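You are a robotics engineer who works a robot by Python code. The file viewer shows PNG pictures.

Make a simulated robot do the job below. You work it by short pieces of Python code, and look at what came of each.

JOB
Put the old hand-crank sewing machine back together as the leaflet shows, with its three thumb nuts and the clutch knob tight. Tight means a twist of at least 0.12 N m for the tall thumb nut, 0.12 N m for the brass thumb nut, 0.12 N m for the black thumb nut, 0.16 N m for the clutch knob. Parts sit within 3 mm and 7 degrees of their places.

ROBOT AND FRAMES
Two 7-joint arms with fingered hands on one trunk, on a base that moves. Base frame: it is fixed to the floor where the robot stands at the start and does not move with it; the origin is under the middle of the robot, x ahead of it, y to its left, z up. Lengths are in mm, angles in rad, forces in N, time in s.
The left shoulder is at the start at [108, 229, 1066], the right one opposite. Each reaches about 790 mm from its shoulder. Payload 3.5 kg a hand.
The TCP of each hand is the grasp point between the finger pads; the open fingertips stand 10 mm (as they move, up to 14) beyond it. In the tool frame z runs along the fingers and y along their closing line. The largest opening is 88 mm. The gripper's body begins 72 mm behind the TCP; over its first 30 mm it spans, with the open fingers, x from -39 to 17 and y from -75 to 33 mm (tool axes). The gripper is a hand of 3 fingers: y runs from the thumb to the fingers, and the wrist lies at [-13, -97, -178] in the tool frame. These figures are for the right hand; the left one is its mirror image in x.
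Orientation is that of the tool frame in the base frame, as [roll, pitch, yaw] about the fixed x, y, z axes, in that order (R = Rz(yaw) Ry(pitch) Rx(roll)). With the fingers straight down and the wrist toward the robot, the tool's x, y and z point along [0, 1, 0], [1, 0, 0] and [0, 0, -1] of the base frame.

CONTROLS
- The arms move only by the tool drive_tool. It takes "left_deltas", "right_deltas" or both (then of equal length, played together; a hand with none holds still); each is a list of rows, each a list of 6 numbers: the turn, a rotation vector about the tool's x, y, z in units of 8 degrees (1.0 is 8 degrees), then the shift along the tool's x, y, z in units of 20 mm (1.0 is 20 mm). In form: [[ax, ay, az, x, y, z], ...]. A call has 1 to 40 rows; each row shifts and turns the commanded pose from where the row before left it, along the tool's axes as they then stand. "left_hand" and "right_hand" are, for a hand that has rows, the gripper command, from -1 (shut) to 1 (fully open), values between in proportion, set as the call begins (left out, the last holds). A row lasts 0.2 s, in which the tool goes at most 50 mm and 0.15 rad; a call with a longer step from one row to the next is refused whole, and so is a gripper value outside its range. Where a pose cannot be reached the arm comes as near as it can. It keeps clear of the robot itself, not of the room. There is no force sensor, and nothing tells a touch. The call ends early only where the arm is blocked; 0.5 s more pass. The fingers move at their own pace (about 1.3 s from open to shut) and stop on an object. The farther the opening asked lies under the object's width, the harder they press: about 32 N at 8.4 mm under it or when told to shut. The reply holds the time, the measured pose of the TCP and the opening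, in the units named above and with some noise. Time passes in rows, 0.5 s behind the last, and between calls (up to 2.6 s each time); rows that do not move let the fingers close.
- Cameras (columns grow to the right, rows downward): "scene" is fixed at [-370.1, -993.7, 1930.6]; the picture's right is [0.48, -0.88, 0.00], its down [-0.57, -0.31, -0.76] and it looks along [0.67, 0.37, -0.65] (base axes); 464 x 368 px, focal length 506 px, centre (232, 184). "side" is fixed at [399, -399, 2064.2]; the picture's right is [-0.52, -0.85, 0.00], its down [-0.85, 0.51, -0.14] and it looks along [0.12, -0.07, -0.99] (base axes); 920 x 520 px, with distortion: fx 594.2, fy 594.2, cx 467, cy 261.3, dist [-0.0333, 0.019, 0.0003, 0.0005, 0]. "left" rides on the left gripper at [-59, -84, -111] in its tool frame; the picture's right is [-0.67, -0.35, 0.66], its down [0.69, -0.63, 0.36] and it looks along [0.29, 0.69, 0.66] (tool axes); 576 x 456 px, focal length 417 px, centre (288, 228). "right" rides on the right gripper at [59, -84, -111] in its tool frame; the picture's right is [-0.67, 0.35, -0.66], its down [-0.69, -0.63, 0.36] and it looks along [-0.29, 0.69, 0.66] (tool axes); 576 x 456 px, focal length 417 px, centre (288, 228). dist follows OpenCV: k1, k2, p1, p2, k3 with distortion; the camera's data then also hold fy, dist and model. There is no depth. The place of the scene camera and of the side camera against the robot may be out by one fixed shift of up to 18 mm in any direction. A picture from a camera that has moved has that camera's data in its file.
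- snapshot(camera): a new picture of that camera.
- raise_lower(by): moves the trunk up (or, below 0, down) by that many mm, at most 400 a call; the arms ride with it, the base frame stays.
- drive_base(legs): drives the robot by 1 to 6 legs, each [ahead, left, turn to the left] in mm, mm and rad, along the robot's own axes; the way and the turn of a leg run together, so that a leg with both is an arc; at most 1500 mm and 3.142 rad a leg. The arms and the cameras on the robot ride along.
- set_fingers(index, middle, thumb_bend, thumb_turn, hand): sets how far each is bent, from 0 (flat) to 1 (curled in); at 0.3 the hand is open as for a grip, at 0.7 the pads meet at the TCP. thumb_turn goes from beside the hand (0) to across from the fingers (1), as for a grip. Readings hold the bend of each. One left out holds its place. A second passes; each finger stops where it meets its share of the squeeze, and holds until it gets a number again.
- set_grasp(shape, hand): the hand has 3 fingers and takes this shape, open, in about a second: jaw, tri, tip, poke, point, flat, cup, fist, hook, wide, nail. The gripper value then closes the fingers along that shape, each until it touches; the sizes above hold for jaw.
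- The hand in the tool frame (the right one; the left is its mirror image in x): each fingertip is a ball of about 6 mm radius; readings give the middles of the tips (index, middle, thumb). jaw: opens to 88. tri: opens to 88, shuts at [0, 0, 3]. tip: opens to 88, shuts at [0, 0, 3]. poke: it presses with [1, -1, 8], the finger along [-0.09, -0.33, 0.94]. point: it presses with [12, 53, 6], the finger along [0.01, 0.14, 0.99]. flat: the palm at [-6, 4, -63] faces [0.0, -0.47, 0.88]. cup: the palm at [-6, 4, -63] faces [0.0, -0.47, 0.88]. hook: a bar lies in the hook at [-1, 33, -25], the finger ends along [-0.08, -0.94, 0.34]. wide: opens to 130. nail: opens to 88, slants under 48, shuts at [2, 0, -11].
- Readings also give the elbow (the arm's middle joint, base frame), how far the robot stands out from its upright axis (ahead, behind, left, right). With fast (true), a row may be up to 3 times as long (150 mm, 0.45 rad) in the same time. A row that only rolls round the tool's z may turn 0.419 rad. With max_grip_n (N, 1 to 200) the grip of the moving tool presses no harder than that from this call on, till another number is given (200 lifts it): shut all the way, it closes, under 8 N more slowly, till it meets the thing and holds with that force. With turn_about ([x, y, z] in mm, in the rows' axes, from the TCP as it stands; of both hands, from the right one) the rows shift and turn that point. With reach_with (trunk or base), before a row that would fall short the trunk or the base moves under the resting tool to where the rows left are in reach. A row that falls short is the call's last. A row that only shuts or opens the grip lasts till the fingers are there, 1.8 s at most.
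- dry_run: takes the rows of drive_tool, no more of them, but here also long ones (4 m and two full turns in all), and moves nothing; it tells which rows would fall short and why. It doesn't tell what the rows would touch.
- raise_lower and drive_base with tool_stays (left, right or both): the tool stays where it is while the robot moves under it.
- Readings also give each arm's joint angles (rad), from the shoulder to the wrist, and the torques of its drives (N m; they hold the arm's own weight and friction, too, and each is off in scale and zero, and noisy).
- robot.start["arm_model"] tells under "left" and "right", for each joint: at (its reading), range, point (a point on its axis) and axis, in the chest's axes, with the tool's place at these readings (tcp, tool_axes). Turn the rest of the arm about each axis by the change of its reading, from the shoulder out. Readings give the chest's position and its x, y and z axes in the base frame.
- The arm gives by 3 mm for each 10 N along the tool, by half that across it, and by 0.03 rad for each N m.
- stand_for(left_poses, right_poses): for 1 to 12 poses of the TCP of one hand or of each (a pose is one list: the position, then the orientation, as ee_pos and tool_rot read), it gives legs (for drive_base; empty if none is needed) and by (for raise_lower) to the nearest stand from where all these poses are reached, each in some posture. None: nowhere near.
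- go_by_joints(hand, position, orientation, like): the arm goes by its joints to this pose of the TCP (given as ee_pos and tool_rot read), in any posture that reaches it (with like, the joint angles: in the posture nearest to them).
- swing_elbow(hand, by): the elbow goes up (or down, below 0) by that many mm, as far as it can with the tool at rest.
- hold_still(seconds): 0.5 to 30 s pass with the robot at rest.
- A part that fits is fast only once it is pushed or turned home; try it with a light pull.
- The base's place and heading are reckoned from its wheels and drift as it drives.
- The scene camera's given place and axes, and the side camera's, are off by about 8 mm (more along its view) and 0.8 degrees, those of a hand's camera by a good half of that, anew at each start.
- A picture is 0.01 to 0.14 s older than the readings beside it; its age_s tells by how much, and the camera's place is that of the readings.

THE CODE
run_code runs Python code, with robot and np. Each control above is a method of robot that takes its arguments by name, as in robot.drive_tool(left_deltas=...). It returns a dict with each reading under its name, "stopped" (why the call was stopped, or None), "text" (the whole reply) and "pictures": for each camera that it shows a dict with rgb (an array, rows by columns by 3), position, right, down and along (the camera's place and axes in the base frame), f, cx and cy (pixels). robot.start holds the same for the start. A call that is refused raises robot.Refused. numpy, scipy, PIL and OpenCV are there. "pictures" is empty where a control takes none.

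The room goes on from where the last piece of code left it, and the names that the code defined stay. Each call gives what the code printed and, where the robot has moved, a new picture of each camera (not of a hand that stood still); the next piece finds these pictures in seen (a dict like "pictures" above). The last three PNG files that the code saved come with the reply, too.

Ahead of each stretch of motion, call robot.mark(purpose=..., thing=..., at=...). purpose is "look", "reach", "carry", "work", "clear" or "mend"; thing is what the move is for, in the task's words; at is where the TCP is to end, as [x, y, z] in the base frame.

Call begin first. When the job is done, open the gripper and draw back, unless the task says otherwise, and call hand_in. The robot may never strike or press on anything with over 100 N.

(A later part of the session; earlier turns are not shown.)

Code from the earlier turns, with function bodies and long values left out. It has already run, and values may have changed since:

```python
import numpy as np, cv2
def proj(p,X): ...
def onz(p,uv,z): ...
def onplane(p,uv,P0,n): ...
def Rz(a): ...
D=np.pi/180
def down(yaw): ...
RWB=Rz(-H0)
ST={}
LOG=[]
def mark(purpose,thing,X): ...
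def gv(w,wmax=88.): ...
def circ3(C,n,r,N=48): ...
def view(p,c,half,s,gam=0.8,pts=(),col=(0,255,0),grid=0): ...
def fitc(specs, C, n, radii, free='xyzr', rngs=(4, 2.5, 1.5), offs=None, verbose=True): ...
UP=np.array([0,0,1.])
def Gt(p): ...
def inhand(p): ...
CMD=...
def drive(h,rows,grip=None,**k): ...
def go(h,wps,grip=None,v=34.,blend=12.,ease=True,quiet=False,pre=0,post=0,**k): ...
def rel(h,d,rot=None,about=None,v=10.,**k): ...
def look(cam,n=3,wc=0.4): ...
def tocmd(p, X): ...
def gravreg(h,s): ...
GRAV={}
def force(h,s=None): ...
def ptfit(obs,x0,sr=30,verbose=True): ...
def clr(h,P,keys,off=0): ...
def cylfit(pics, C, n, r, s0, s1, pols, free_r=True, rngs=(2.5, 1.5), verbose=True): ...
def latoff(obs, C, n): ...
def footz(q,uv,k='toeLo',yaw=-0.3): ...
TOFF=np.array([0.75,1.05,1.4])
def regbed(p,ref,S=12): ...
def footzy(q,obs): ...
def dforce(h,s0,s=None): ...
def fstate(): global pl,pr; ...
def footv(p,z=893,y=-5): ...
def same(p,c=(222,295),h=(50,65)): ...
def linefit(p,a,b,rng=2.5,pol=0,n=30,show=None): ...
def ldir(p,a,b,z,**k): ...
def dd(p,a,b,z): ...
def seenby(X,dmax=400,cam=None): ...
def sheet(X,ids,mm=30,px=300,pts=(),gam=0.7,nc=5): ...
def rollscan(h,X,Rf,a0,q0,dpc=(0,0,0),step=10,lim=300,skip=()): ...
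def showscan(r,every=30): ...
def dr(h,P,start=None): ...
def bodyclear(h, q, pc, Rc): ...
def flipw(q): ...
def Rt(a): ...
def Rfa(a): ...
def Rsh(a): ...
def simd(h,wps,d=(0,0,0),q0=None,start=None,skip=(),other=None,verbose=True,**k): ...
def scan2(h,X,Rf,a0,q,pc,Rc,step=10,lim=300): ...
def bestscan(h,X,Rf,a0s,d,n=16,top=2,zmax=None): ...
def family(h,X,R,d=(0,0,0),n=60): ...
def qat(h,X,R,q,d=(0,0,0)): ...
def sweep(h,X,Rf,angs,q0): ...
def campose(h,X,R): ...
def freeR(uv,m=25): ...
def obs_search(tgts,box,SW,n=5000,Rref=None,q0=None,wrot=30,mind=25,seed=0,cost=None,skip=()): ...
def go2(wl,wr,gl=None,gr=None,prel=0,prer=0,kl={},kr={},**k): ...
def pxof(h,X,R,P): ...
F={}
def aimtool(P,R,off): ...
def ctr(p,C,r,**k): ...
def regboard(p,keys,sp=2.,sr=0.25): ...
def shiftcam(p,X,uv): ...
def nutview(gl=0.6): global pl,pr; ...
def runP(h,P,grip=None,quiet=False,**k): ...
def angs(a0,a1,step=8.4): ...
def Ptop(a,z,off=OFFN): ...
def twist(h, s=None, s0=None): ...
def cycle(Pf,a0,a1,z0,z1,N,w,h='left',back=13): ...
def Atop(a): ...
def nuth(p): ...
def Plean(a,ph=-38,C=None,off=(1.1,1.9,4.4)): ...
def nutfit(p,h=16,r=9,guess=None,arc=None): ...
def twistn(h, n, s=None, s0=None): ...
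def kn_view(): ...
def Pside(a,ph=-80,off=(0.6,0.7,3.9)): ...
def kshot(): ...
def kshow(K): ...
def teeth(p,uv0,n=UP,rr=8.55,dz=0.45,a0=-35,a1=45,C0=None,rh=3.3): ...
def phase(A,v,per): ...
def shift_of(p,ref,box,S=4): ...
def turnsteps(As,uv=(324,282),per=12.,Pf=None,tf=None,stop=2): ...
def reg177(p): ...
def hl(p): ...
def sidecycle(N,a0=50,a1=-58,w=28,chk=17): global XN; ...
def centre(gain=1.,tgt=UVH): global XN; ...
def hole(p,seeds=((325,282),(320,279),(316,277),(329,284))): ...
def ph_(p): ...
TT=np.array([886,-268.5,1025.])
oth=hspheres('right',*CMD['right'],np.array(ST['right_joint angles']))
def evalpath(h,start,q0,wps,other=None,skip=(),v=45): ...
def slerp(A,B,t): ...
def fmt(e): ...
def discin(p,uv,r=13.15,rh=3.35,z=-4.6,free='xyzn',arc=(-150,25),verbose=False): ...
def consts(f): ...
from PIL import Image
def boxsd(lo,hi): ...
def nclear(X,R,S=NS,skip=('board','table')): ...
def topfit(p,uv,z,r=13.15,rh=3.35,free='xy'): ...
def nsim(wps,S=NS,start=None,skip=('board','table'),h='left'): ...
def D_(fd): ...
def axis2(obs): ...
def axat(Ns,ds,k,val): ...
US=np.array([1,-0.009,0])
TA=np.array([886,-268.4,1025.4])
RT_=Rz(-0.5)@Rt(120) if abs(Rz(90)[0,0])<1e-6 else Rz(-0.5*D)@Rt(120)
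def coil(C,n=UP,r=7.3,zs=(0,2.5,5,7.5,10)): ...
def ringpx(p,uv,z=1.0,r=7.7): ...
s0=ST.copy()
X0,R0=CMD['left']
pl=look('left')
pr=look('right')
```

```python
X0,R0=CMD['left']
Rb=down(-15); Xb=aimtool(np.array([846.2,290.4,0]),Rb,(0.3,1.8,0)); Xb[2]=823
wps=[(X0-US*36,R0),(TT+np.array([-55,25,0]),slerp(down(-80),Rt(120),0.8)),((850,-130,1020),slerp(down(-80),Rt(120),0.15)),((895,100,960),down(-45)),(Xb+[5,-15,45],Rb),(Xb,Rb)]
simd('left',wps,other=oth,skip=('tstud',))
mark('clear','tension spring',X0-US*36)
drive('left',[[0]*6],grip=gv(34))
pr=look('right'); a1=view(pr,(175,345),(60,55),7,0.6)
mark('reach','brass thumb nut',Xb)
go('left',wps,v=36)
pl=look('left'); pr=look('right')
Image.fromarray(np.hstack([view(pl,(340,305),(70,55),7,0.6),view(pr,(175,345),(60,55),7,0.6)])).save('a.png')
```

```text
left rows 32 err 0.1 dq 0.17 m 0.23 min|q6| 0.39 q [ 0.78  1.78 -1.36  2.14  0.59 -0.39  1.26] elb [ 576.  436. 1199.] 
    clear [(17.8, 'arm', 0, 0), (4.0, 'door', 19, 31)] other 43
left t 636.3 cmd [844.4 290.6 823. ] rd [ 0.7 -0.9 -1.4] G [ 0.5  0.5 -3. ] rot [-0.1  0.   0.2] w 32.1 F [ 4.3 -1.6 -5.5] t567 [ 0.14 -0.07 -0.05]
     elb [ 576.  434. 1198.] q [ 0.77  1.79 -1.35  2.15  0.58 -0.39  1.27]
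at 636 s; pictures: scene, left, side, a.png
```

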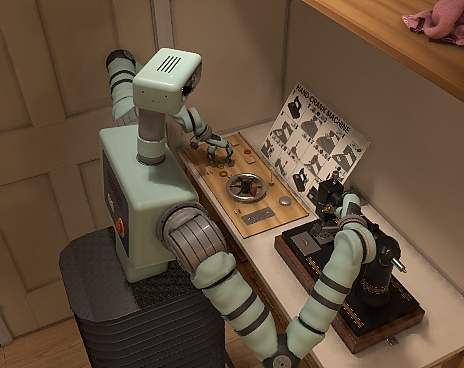

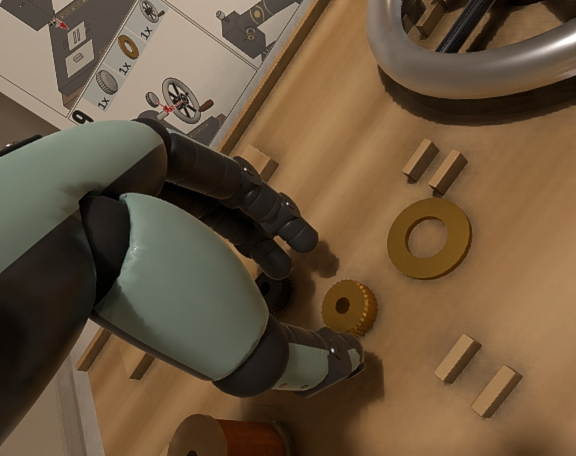

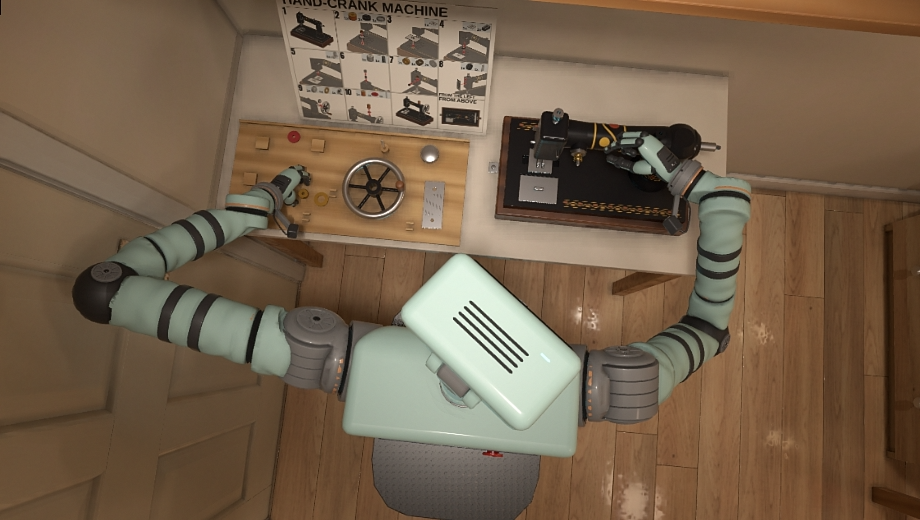

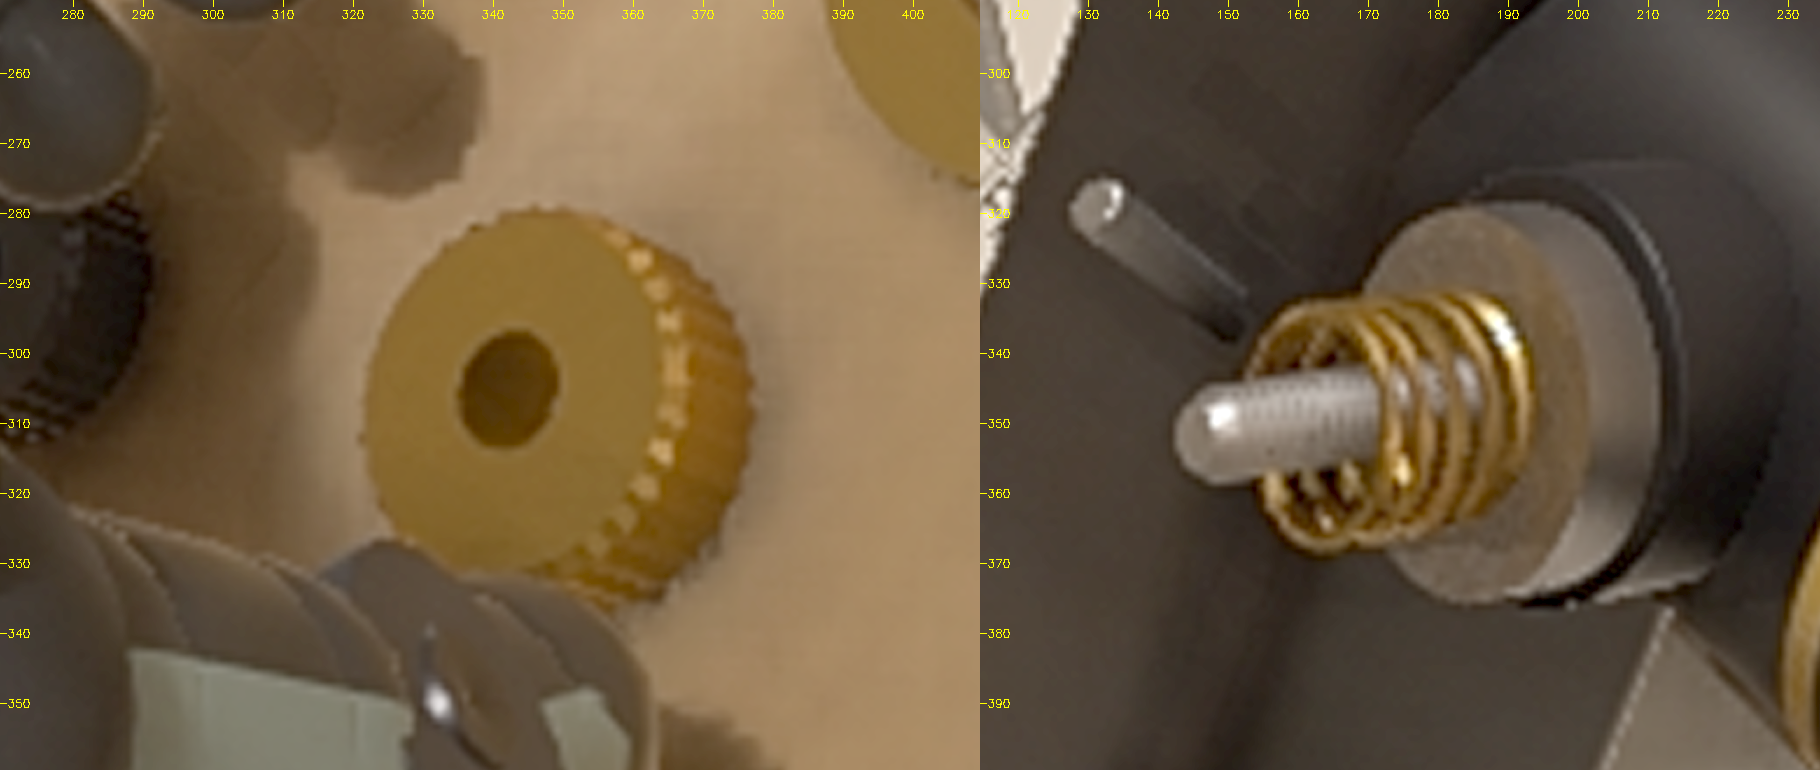

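```python
s=ST; print(np.array(s['left_joint torques']))
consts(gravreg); print(type(GRAV), GRAV.keys() if isinstance(GRAV,dict) else '')
for l in LOG:
    e=RWB@np.array(l['left_elbow'])
    if e[1]>415: print(round(l['clock']),e,np.array(l['left_joint angles']),np.array(l['left_joint torques']),force('left',l))
fb=fitc([(pl,0,{})],onz(pl,(342.3,305),799),UP,[3.31],free='xy',rngs=(2,1))
print(tocmd(pl,fb['C']))
```

```text
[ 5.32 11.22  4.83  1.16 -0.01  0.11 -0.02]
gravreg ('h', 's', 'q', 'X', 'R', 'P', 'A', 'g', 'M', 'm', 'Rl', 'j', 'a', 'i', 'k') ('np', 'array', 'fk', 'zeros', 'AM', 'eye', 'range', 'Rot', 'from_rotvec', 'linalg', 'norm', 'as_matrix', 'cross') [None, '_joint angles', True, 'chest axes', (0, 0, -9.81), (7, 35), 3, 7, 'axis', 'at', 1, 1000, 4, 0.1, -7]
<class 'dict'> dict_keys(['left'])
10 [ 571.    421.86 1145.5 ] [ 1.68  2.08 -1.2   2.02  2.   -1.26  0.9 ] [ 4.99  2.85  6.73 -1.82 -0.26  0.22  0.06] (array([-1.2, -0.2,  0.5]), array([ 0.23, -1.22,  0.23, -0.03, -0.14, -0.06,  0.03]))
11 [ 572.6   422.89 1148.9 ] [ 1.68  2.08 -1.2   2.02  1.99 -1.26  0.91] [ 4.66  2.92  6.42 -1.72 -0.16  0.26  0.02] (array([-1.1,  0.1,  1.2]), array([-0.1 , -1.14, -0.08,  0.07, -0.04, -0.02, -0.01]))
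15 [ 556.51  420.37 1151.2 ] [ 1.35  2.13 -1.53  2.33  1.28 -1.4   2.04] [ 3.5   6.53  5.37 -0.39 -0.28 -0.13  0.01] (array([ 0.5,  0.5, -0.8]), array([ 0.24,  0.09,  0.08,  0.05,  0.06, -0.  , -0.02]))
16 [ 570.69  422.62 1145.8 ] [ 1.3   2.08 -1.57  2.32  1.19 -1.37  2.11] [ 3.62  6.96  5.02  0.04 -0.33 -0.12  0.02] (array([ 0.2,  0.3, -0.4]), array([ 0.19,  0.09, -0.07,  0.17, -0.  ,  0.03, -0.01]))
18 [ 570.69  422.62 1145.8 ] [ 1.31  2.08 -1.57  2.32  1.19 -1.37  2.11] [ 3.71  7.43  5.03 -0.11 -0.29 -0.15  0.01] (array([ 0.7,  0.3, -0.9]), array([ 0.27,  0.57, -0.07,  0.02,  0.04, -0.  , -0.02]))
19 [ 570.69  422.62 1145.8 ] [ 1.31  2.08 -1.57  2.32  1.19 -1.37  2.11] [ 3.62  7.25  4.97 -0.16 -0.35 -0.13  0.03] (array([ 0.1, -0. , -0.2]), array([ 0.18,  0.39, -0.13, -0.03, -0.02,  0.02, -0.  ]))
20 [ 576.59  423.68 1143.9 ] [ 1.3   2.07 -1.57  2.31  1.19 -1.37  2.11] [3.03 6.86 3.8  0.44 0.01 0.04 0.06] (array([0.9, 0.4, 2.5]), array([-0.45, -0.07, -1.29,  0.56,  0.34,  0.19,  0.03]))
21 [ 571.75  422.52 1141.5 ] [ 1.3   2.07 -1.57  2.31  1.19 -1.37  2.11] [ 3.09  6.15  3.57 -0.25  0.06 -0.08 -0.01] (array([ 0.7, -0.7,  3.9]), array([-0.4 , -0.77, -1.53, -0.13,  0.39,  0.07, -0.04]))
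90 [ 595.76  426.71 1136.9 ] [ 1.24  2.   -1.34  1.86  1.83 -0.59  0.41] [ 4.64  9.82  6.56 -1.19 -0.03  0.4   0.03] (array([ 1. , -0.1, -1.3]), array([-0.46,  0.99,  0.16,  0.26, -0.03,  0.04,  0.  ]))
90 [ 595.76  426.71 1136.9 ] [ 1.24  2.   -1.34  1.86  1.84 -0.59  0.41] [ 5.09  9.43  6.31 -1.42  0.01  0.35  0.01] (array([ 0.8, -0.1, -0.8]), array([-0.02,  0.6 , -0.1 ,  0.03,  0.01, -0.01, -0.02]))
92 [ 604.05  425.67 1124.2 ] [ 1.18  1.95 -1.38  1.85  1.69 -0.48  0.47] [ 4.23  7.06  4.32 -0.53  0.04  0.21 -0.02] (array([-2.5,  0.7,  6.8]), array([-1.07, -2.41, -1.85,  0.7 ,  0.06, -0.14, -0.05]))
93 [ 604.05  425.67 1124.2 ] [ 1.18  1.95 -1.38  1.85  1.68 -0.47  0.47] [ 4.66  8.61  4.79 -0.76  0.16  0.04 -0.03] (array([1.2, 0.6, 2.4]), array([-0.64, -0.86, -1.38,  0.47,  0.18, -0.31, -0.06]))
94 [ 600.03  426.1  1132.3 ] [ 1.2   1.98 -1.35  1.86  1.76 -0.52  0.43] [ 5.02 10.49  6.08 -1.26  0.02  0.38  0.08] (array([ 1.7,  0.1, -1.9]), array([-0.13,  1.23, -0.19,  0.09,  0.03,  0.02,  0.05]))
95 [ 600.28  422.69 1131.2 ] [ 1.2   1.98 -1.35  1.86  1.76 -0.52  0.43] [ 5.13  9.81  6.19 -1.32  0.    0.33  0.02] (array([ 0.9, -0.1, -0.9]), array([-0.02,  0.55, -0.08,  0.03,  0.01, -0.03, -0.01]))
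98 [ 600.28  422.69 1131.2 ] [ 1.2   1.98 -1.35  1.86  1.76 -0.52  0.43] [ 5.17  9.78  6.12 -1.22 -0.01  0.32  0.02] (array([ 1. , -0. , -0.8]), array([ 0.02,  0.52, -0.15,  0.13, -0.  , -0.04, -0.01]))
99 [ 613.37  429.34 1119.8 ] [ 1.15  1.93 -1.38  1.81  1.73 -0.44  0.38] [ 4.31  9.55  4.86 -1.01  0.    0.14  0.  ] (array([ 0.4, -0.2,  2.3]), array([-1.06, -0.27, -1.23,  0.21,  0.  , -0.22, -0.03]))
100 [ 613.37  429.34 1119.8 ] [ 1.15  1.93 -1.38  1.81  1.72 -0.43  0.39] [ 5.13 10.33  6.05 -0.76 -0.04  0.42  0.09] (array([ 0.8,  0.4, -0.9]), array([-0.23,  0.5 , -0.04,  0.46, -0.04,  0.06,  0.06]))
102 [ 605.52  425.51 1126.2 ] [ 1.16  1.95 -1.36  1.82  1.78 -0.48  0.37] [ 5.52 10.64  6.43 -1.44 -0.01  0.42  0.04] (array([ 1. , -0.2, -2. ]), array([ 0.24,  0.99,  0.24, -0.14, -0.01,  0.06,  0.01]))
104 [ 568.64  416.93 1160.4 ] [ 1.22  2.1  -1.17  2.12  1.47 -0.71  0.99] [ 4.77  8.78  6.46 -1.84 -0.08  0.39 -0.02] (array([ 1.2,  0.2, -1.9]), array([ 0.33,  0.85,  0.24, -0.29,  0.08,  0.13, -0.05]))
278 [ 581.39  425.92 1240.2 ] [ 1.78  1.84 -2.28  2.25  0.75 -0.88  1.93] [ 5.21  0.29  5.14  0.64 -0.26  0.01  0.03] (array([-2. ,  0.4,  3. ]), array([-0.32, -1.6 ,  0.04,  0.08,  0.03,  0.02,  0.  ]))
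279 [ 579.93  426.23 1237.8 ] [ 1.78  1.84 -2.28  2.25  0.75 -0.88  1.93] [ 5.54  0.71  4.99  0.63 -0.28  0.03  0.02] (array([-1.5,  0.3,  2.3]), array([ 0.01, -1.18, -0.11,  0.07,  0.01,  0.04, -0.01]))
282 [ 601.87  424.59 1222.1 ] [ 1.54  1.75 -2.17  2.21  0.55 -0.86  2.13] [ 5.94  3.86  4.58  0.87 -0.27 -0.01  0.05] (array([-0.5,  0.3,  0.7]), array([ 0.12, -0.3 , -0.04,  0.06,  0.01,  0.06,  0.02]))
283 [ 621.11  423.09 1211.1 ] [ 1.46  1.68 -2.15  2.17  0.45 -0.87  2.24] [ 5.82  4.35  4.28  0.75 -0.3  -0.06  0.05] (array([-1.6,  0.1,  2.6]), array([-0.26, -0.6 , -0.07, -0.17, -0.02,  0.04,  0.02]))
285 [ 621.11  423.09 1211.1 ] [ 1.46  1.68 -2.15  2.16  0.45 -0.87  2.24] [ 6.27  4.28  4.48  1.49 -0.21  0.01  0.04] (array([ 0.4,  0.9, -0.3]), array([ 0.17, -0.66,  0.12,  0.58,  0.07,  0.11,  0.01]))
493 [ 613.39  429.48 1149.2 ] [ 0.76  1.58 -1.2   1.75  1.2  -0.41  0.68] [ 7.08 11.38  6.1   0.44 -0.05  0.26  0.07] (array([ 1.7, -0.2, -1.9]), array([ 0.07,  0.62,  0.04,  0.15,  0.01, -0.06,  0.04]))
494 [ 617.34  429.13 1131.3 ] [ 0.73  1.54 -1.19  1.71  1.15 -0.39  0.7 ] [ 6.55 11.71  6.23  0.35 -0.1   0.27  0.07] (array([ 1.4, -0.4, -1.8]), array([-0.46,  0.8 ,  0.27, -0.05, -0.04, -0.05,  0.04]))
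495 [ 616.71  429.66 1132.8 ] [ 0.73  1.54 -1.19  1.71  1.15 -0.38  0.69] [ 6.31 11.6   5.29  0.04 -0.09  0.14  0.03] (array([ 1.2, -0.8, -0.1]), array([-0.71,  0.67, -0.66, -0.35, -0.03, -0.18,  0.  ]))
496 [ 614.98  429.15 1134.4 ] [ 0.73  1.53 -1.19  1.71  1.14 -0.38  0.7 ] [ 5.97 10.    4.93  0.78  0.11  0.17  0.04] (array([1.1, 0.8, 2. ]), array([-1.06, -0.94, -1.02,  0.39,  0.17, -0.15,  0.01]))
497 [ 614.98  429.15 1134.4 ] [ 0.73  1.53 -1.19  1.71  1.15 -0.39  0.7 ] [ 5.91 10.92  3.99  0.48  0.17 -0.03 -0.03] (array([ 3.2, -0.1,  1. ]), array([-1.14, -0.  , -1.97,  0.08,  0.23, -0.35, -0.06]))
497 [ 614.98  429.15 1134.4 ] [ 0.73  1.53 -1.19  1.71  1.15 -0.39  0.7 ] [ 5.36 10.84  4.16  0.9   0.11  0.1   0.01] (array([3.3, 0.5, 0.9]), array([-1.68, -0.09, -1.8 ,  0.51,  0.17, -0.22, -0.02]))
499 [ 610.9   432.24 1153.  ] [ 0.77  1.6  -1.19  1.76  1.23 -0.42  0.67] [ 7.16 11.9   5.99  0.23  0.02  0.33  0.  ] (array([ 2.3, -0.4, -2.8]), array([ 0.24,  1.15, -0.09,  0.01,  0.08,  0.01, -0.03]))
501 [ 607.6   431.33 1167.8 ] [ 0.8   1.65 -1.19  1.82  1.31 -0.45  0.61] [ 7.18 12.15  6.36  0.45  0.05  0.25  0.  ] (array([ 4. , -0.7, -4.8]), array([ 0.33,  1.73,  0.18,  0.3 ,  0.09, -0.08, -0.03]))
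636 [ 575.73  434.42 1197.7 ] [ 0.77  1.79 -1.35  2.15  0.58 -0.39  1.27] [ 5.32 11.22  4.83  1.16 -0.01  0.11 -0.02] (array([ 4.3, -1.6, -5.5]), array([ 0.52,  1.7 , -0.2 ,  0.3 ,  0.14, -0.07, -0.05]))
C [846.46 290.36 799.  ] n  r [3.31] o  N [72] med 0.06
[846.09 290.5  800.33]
at 636 s; pictures: none, as the robot has not moved
```

```python
X=aimtool(np.array([846.1,290.5,0]),Rb,(0.2,1.8,0)); X[2]=800.5
simd('left',[(X,Rb)])
s0=ST.copy()
go('left',[(X,Rb)],v=7); print(dforce('left',s0))
pl=look('left'); q=inhand(pl); print(ST['left_fingertips'])
def holefit(p,uv,z,r=3.31,free='xy'):
    q=inhand(p); f=fitc([(q,0,{})],onplane(q,uv,np.array([0,0,z]),UP),UP,[r],free=free,rngs=(3,1.5,0.8),verbose=False)
    return f['C'],proj(q,f['C']).ravel(),f
C,uv,f=holefit(pl,(307,289),1.0); print(C,uv,Gt(pl)[0])
Image.fromarray(view(q,(310,290),(70,60),7,0.6,pts=[np.array(ST['left_fingertips'])+TOFF,f['rings'][0]])).save('a.png')
```

```text
left rows 1 err 0.0 dq 0.09 m 0.41 min|q6| 0.39 q [ 0.73  1.73 -1.35  2.1   0.49 -0.39  1.33] elb [ 582.  438. 1181.] 
    clear [(-8.5, 'brass', 0, 0)] 
left t 637.6 cmd [844.3 290.8 800.5] rd [ 1.  -2.1 -0.1] G [ 0.5 -0.9 -0.8] rot [-0.1  0.   0.2] w 32.1 F [ 1.7 -0.8 -2.3] t567 [ 0.07 -0.05  0.03]
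     elb [ 583.  436. 1184.] q [ 0.71  1.74 -1.33  2.11  0.48 -0.39  1.35]
[-1.6  0.5  2.2]
[[-6.8, 22.4, 4.0], [8.1, 23.2, 3.0], [-0.2, -23.8, 3.1]]
[0.55 0.01 1.  ] [308.36 294.07] [844.76 289.88 800.22]
at 638 s; pictures: scene, left, side, a.png
```

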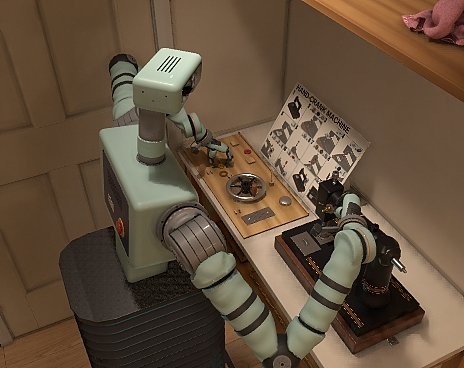

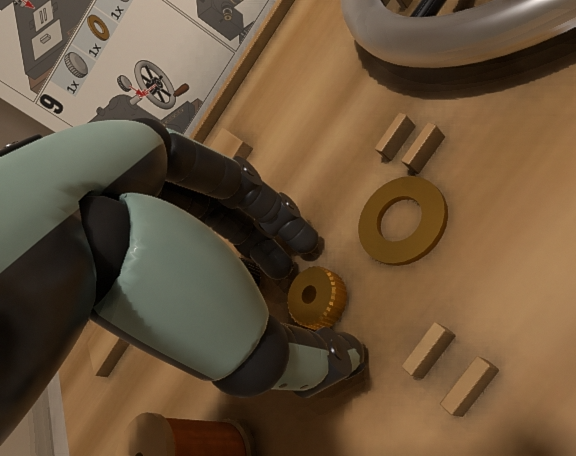

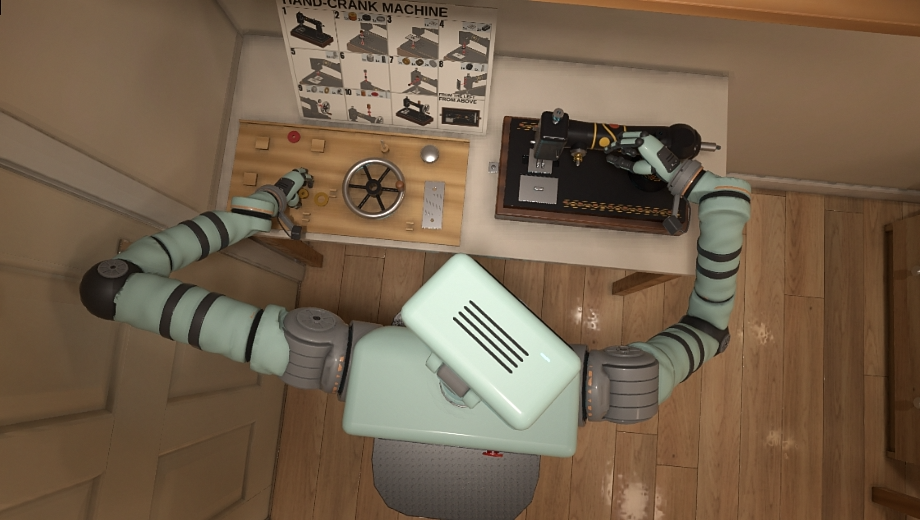

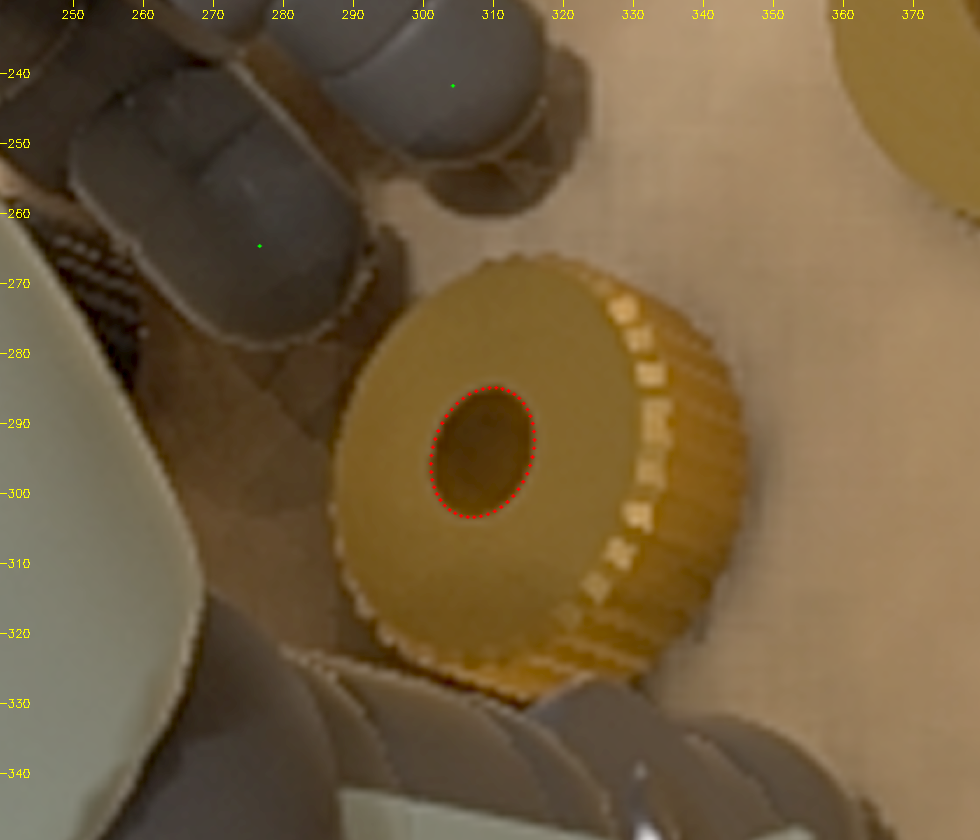

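```python
drive('left',[[0,0,0,0,-0.04,0.02]],grip=-1,max_grip_n=8); drive('left',[[0]*6]*2)
print(ST['left_width'],ST['left_fingertips'])
mark('carry','brass thumb nut',(870,-267,1024))
X0,R0=CMD['left']
go('left',[(X0+[0,0,15],R0),(X0+[8,-14,42],R0)],v=14,blend=5)
pl=look('left'); q=inhand(pl); print(ST['left_fingertips'])
C,uv,f=holefit(pl,(307,291),1.0); print(C,uv)
Image.fromarray(view(q,(310,290),(70,60),7,0.6,pts=[np.array(ST['left_fingertips'])+TOFF,f['rings'][0]])).save('a.png')
```

```text
13.9 [[-7.6, 11.9, 3.8], [7.7, 14.6, 3.5], [-0.2, -12.9, 3.2]]
left t 641.0 cmd [851.5 277.  842.1] rd [ 1.5 -1.4  0. ] G [-0.  -0.6 -1. ] rot [-0.1  0.   0.2] w 13.9 F [ 2.3 -0.8 -3.6] t567 [0.03 0.09 0.  ]
     elb [ 574.  433. 1206.] q [ 0.83  1.81 -1.34  2.2   0.73 -0.46  1.21]
[[-7.6, 11.9, 3.8], [7.7, 14.6, 3.5], [-0.2, -12.9, 3.2]]
[1.22 1.01 1.  ] [305.97 293.17]
at 641 s; pictures: scene, left, side, a.png
```

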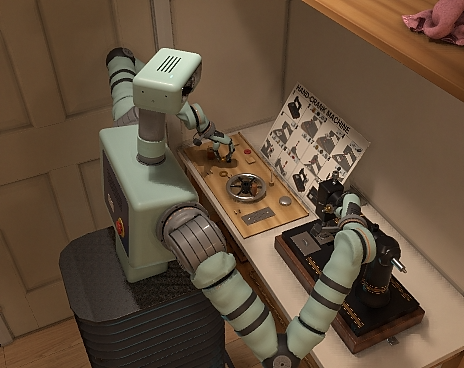

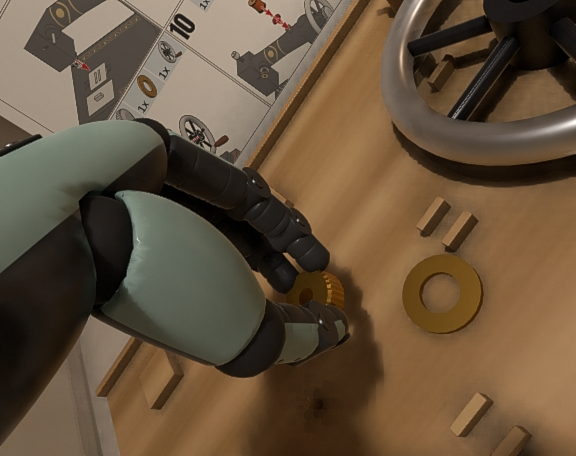

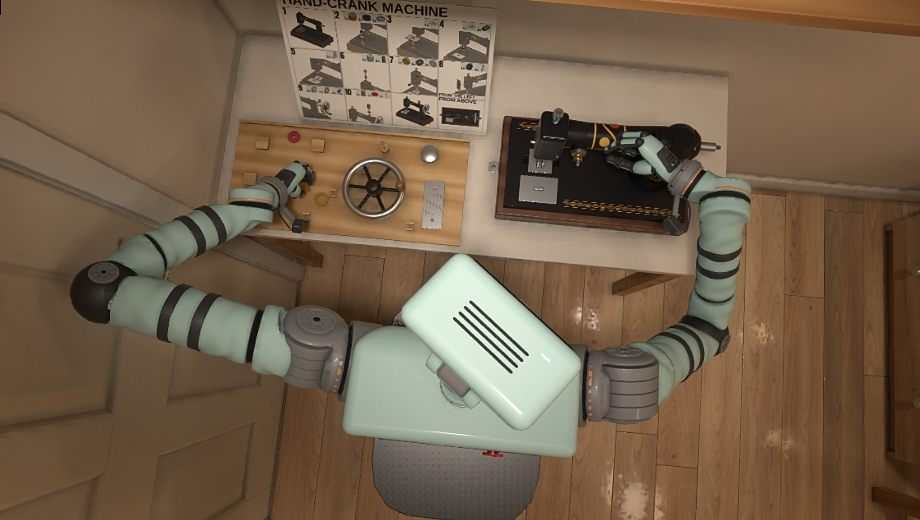

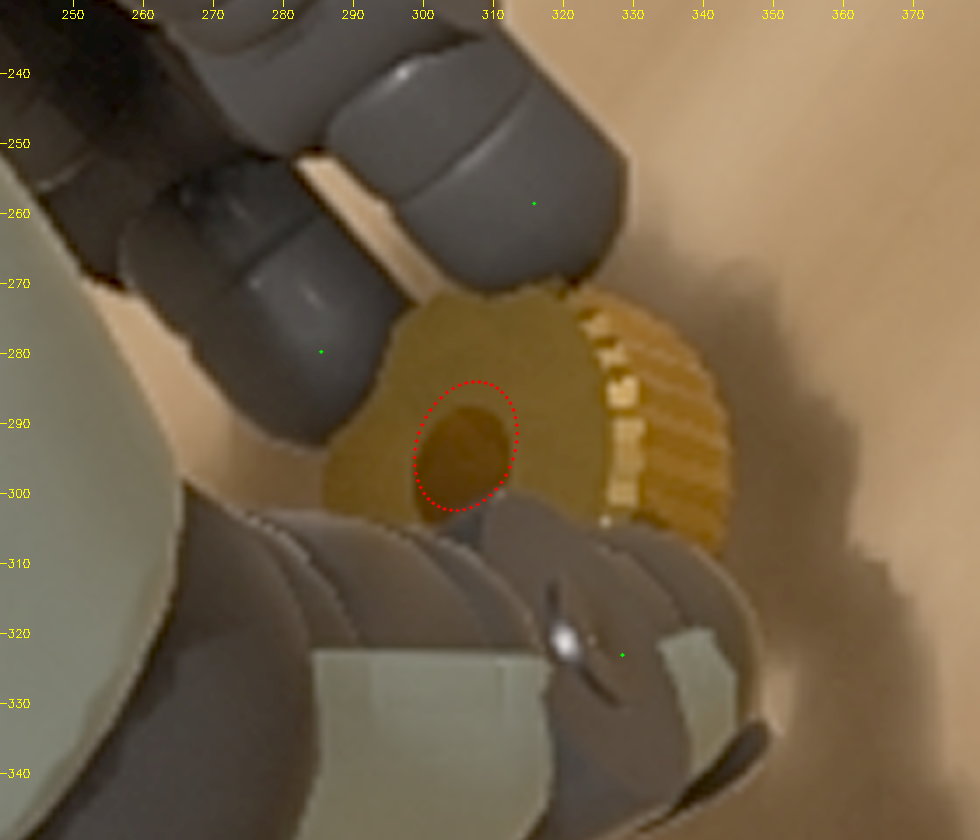

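```python
def RT(a): return Rz(-0.5)@Rt(a) if abs(Rz(90)[0,0])<1e-6 else Rz(-0.5*D)@Rt(a)
Xe=aimtool(TA+np.array([-6,0,0]),RT_,(2.4,0.6,11.5)); print(Xe)
wps=[((895,100,960),down(-45)),((850,-135,1022),slerp(down(-80),Rt(120),0.15)),(TT+np.array([-58,25,0]),slerp(down(-80),Rt(120),0.8)),(Xe+[-24,1,0],RT_),(Xe,RT_)]
r=simd('left',wps,other=oth,skip=('brass',))
qe=r[1][-1]
for rng in (range(130,241,10),range(110,-61,-10)):
    qq=qe; st=(Xe,RT_)
    for a in rng:
        w=(TA+[-3,0,0],RT(a)); rr=simd('left',[w],q0=qq,start=st,other=oth,skip=('tstud',),verbose=(a%20==0)); 
        if a%20==0: print('   ^ a',a)
        qq=rr[1][-1]; st=w
```

```text
[ 868.52 -266.58 1023.62]
left rows 31 err 0.2 dq 0.15 m 0.23 min|q6| 0.47 q [ 2.07  0.17 -1.75  1.97  0.86 -1.69  0.66] elb [ 801.   26. 1241.] 
    clear [(4.8, 'door', 19, 0), (0.6, 'tstud', 0, 30)] other 51
left rows 4 err 0.0 dq 0.07 m 0.54 min|q6| 1.53 q [ 2.19  0.13 -1.76  1.86  1.12 -1.53  0.27] elb [ 782.    8. 1273.] 
    clear [(21.4, 'arm', 0, 0)] other 50
   ^ a 140
left rows 4 err 0.0 dq 0.07 m 0.46 min|q6| 1.51 q [ 2.28  0.06 -1.76  1.74  1.42 -1.52 -0.09] elb [ 762.  -18. 1287.] 
    clear [(21.8, 'arm', 0, 0)] other 46
   ^ a 160
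left rows 4 err 0.0 dq 0.06 m 0.36 min|q6| 1.57 q [ 2.33 -0.04 -1.77  1.58  1.7  -1.63 -0.42] elb [ 743.  -45. 1284.] 
    clear [(22.0, 'arm', 0, 0)] other 39
   ^ a 180
left rows 4 err 0.0 dq 0.05 m 0.24 min|q6| 1.72 q [ 2.36 -0.16 -1.8   1.41  1.94 -1.81 -0.68] elb [ 724.  -73. 1270.] 
    clear [(21.7, 'arm', 0, 3)] other 33
   ^ a 200
left rows 4 err 0.0 dq 0.04 m 0.11 min|q6| 1.92 q [ 2.37 -0.29 -1.86  1.23  2.13 -2.02 -0.9 ] elb [ 704.  -98. 1249.] 
    clear [(21.4, 'arm', 0, 2)] other 28
   ^ a 220
left rows 4 err 0.2 dq 0.21 m 0.03 min|q6| 2.14 q [ 2.17 -0.37 -1.79  1.07  2.24 -2.55 -0.9 ] elb [ 713. -102. 1196.] 
    clear [(21.1, 'arm', 0, 1)] other 29
   ^ a 240
left rows 4 err 0.0 dq 0.06 m 0.55 min|q6| 1.7 q [ 1.91  0.2  -1.76  1.96  0.56 -1.76  0.93] elb [ 817.   48. 1200.] 
    clear [(21.1, 'arm', 0, 0)] other 39
   ^ a 100
left rows 4 err 0.0 dq 0.05 m 0.56 min|q6| 1.83 q [ 1.74  0.19 -1.75  1.93  0.29 -1.89  1.19] elb [ 822.   61. 1149.] 
    clear [(21.1, 'arm', 1, 2)] other 32
   ^ a 80
left rows 4 err 0.0 dq 0.05 m 0.55 min|q6| 1.95 q [ 1.58  0.15 -1.73  1.85  0.05 -1.99  1.45] elb [ 816.   65. 1097.] 
    clear [(21.1, 'arm', 1, 0)] other 28
   ^ a 60
left rows 4 err 0.0 dq 0.05 m 0.49 min|q6| 2.05 q [ 1.42  0.09 -1.68  1.72 -0.16 -2.09  1.72] elb [ 800.   61. 1048.] 
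    clear [(21.2, 'arm', 1, 0)] other 28
   ^ a 40
left rows 4 err 0.0 dq 0.06 m 0.4 min|q6| 2.13 q [ 1.27 -0.   -1.6   1.56 -0.33 -2.17  2.01] elb [ 775.   49. 1005.] 
    clear [(21.6, 'arm', 1, 0)] other 31
   ^ a 20
left rows 4 err 0.0 dq 0.06 m 0.28 min|q6| 2.21 q [ 1.13 -0.12 -1.48  1.39 -0.48 -2.24  2.32] elb [741.  28. 972.] 
    clear [(21.9, 'arm', 1, 0)] other 37
   ^ a 0
left rows 4 err 0.0 dq 0.07 m 0.14 min|q6| 2.27 q [ 1.   -0.26 -1.34  1.21 -0.6  -2.3   2.66] elb [703.  -1. 952.] 
    clear [(21.9, 'arm', 1, 1)] other 44
   ^ a -20
left rows 4 err 8.6 dq 0.11 m 0.03 min|q6| 2.33 q [ 0.91 -0.37 -1.19  1.14 -0.66 -2.34  2.97] elb [674. -22. 944.] 
    clear [(21.6, 'arm', 1, 2)] other 49
   ^ a -40
left rows 4 err 42.8 dq 0.04 m 0.03 min|q6| 2.13 q [ 0.74 -0.37 -1.08  1.33 -0.85 -2.13  2.97] elb [647. -12. 919.] 
    clear [(21.3, 'arm', 1, 1)] other 47
   ^ a -60
at 641 s; pictures: none, as the robot has not moved
```

```python
go('left',wps,v=34)
pl=look('left'); pr=look('right'); s0=ST.copy()
print(ST['left_width'],ST['left_fingertips'],pl['id'],pr['id'])
Image.fromarray(np.hstack([view(pl,(330,300),(60,55),7,0.6),view(pr,(135,350),(60,55),7,0.6)])).save('a.png')
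```

```text
left t 648.2 cmd [ 868.5 -266.6 1023.6] rd [ 1.3 -1.1 -0.3] G [ 2.3 -1.3 -0.7] rot [-0.1  0.  -0.1] w 12.3 F [ 0.4 -0.1 -0.4] t567 [-0.1  -0.05  0.04]
     elb [ 799.   22. 1248.] q [ 2.08  0.16 -1.76  1.98  0.86 -1.68  0.68]
12.3 [[-6.8, 11.1, 4.0], [7.4, 15.0, 3.4], [0.8, -13.0, 3.0]] 380 381
at 648 s; pictures: scene, left, side, a.png
```

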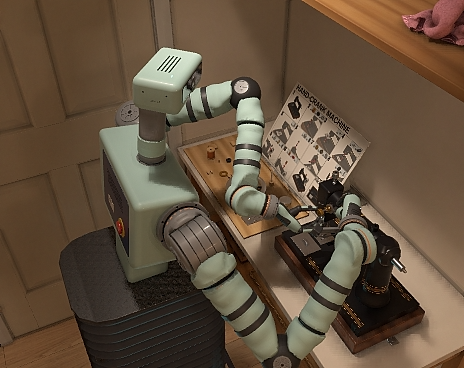

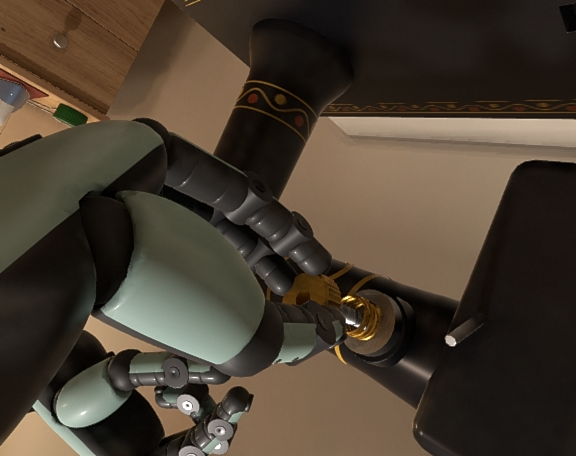

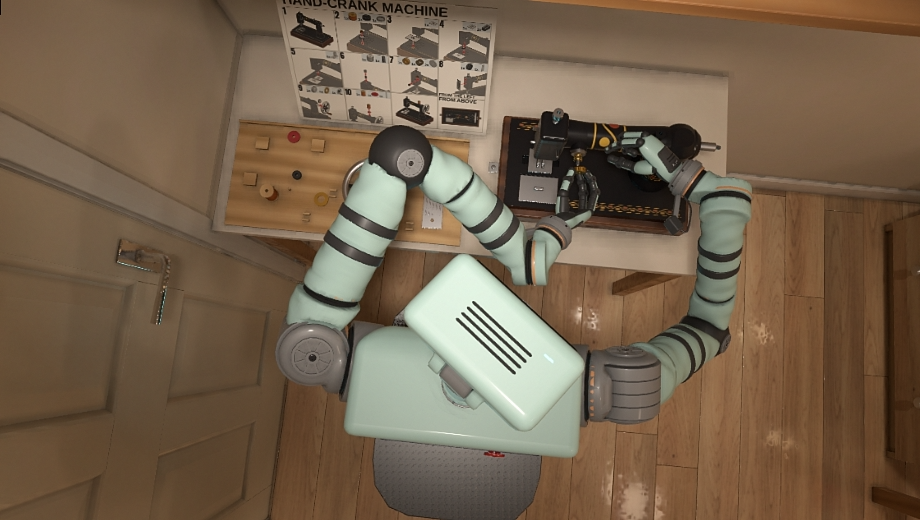

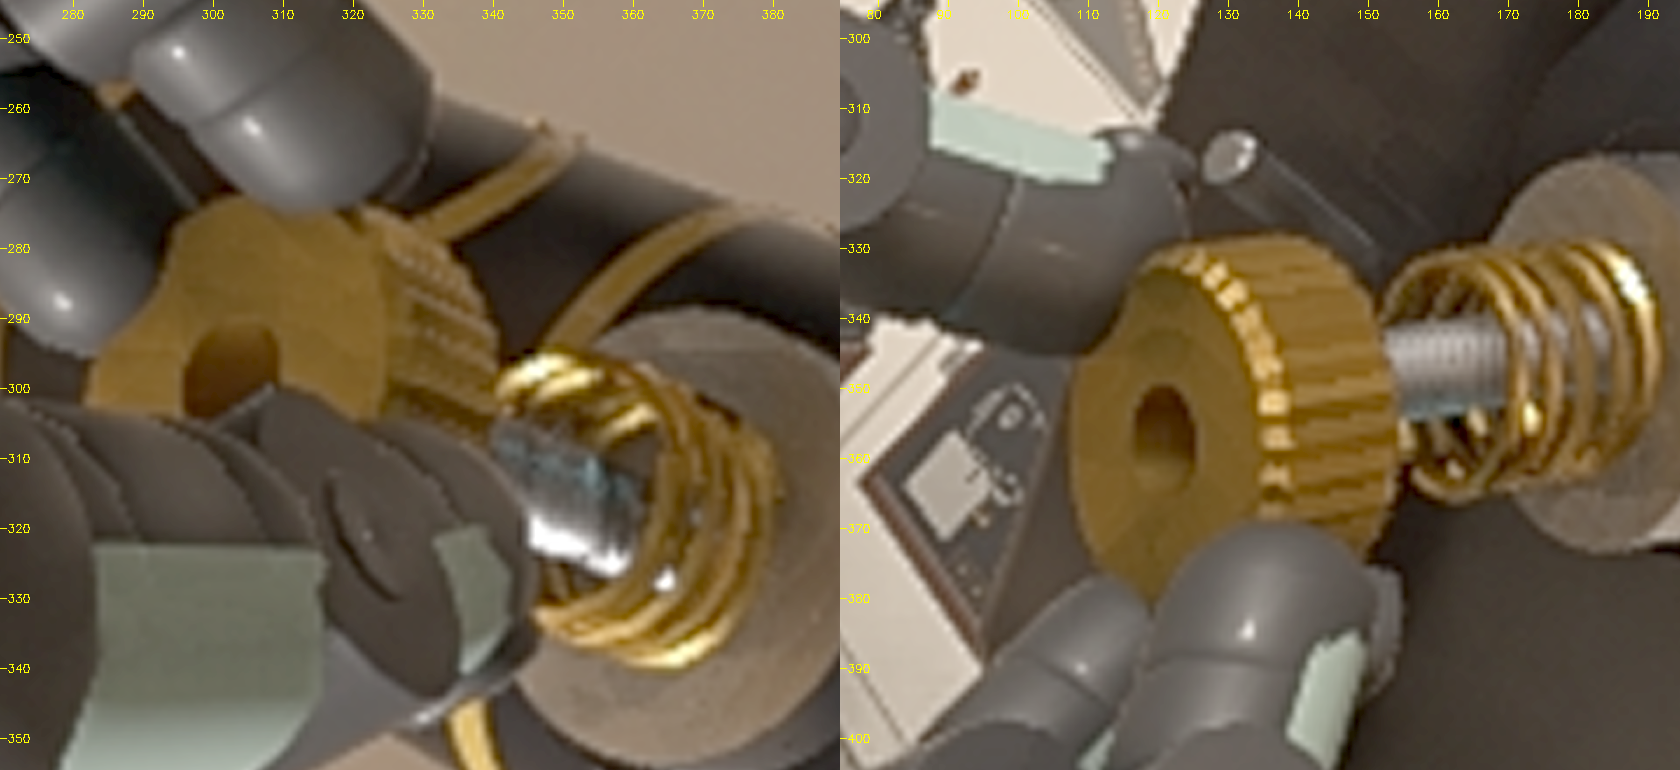

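```python
rel('left',(-0.5,4.0,-1.4),v=2.5)
pl=look('left'); pr=look('right'); s0=ST.copy()
print(ST['left_width'],ST['left_fingertips'])
Image.fromarray(np.hstack([view(pl,(330,300),(60,55),7,0.6),view(pr,(135,350),(60,55),7,0.6)])).save('a.png')
```

```text
left t 649.5 cmd [ 868.  -262.6 1022.2] rd [ 1.1 -1.5 -0.8] G [-0.1 -0.6 -1.6] rot [-0.1  0.1 -0.3] w 12.3 F [ 0.1  0.1 -0.6] t567 [-0.2  -0.07  0.01]
12.3 [[-6.8, 11.1, 4.0], [7.4, 15.0, 3.4], [0.8, -13.0, 3.0]]
at 649 s; pictures: scene, left, side, a.png
```

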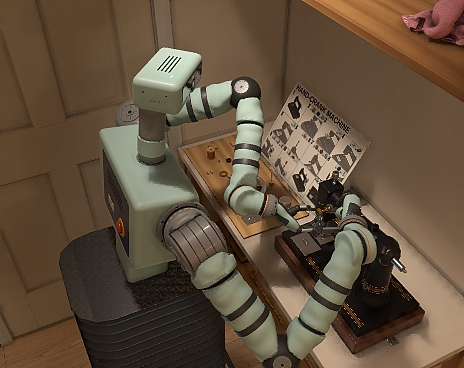

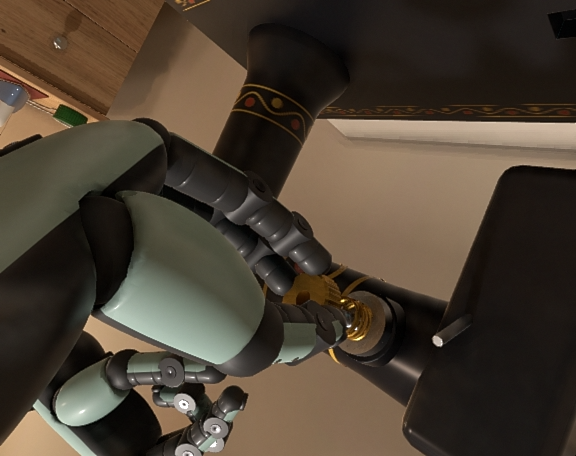

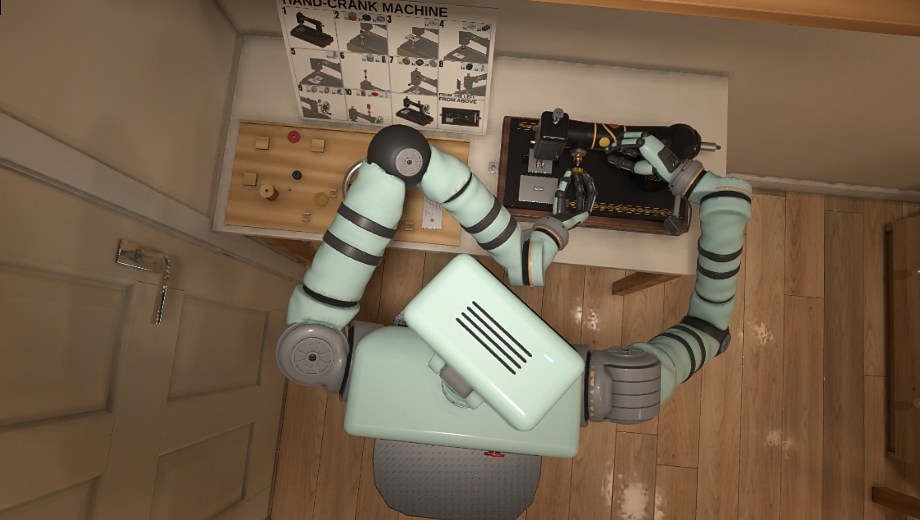

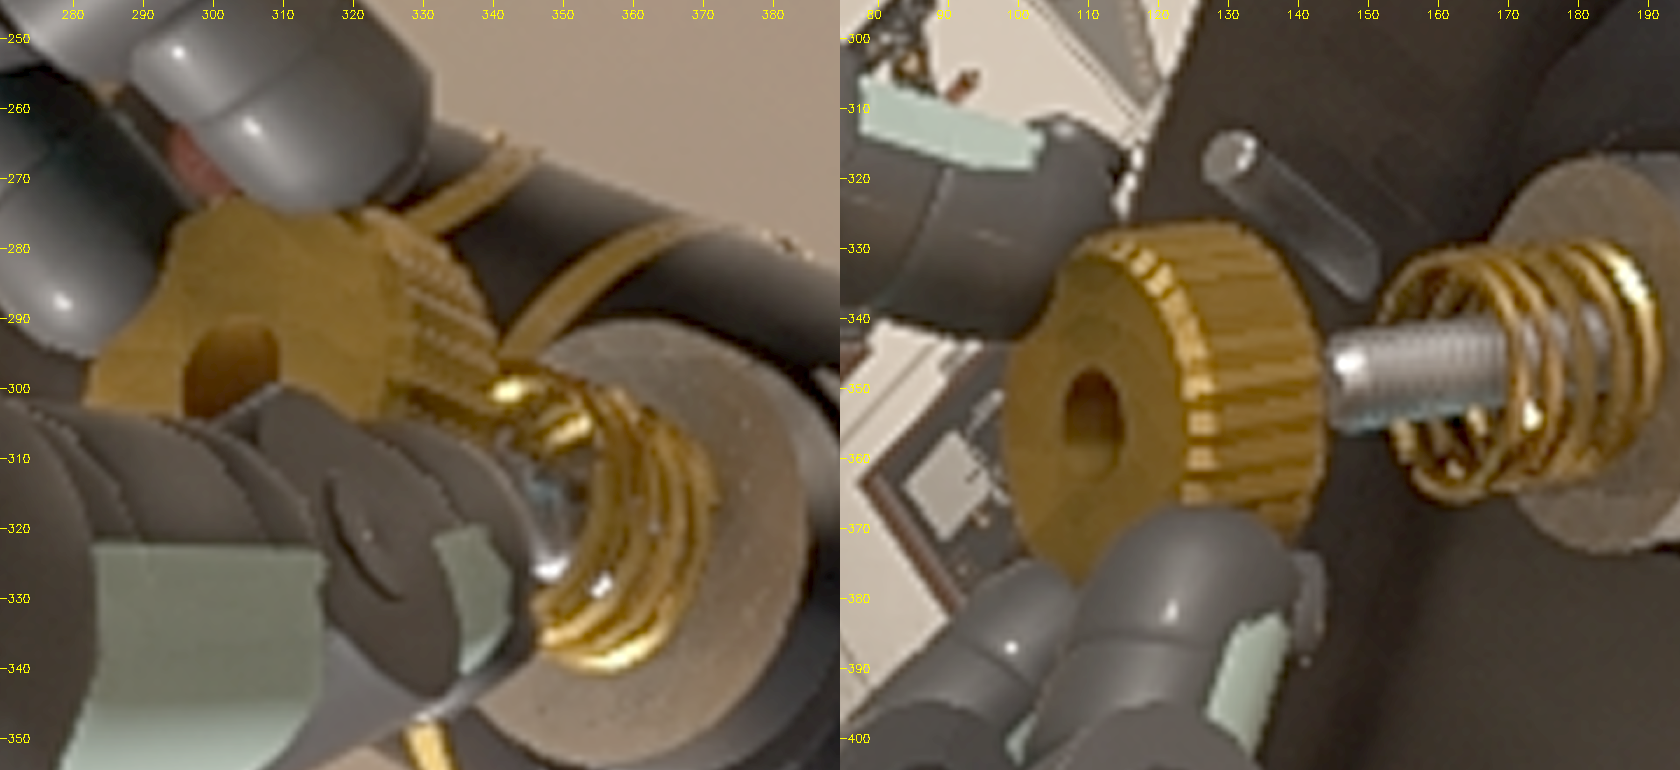

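```python
def nutalign(pl,pr,uvl,uvr,z=2.3):
    Xg,Rg=Gt(pl); q=inhand(pl)
    Cn=Xg+Rg@onplane(q,uvl,np.array([0,0,z]),UP)
    pr2,e=shiftcam(pr,Cn,uvr)
    f1=fitc([(pl,0,{}),(pr2,0,{})],np.array([907.3,-268,1025.0])+(Cn-np.array([Cn[0],-268,1025.4]))*[0,1,1],US,[13.15],free='xyz',rngs=(5,3,1.5))
    return Cn,pr2,f1,e
Cn,pr2,f1,e=nutalign(pl,pr,(302.5,299.3),(111,354.8)); print(Cn,e,'disc-nut',f1['C']+[0,0,0.3]-Cn-US*(f1['C'][0]-Cn[0]))
fn=fitc([(pr2,0,{}),(pr2,1,{}),(pl,1,{})],Cn,US,[10.1,3.31],free='xyzn',rngs=(2,1.2))
ax=[f1['C']+[0,0,0.3]-US*s for s in range(0,42,3)]
Image.fromarray(np.hstack([view(pl,(335,308),(60,55),7,0.6,pts=[f1['rings'][0],ax,[Cn],circ3(Cn+US*9.5,US,11)]),view(pr2,(150,350),(60,55),7,0.6,pts=[f1['rings'][0],ax,[Cn],circ3(Cn+US*9.5,US,11)])])).save('a.png')
```

```text
C [ 906.95 -267.53 1024.7 ] n  r [13.15] o  N [64, 58] med 0.24
[ 870.6  -266.25 1024.57] [-1.49  0.75 -0.42] disc-nut [ 0.   -0.95  0.43]
C [ 870.46 -266.3  1024.38] n [1.0, 0.024, -0.013] r [10.1   3.31] o [0. 0.] N [53, 61, 55] med 0.14
at 649 s; pictures: a.png
```

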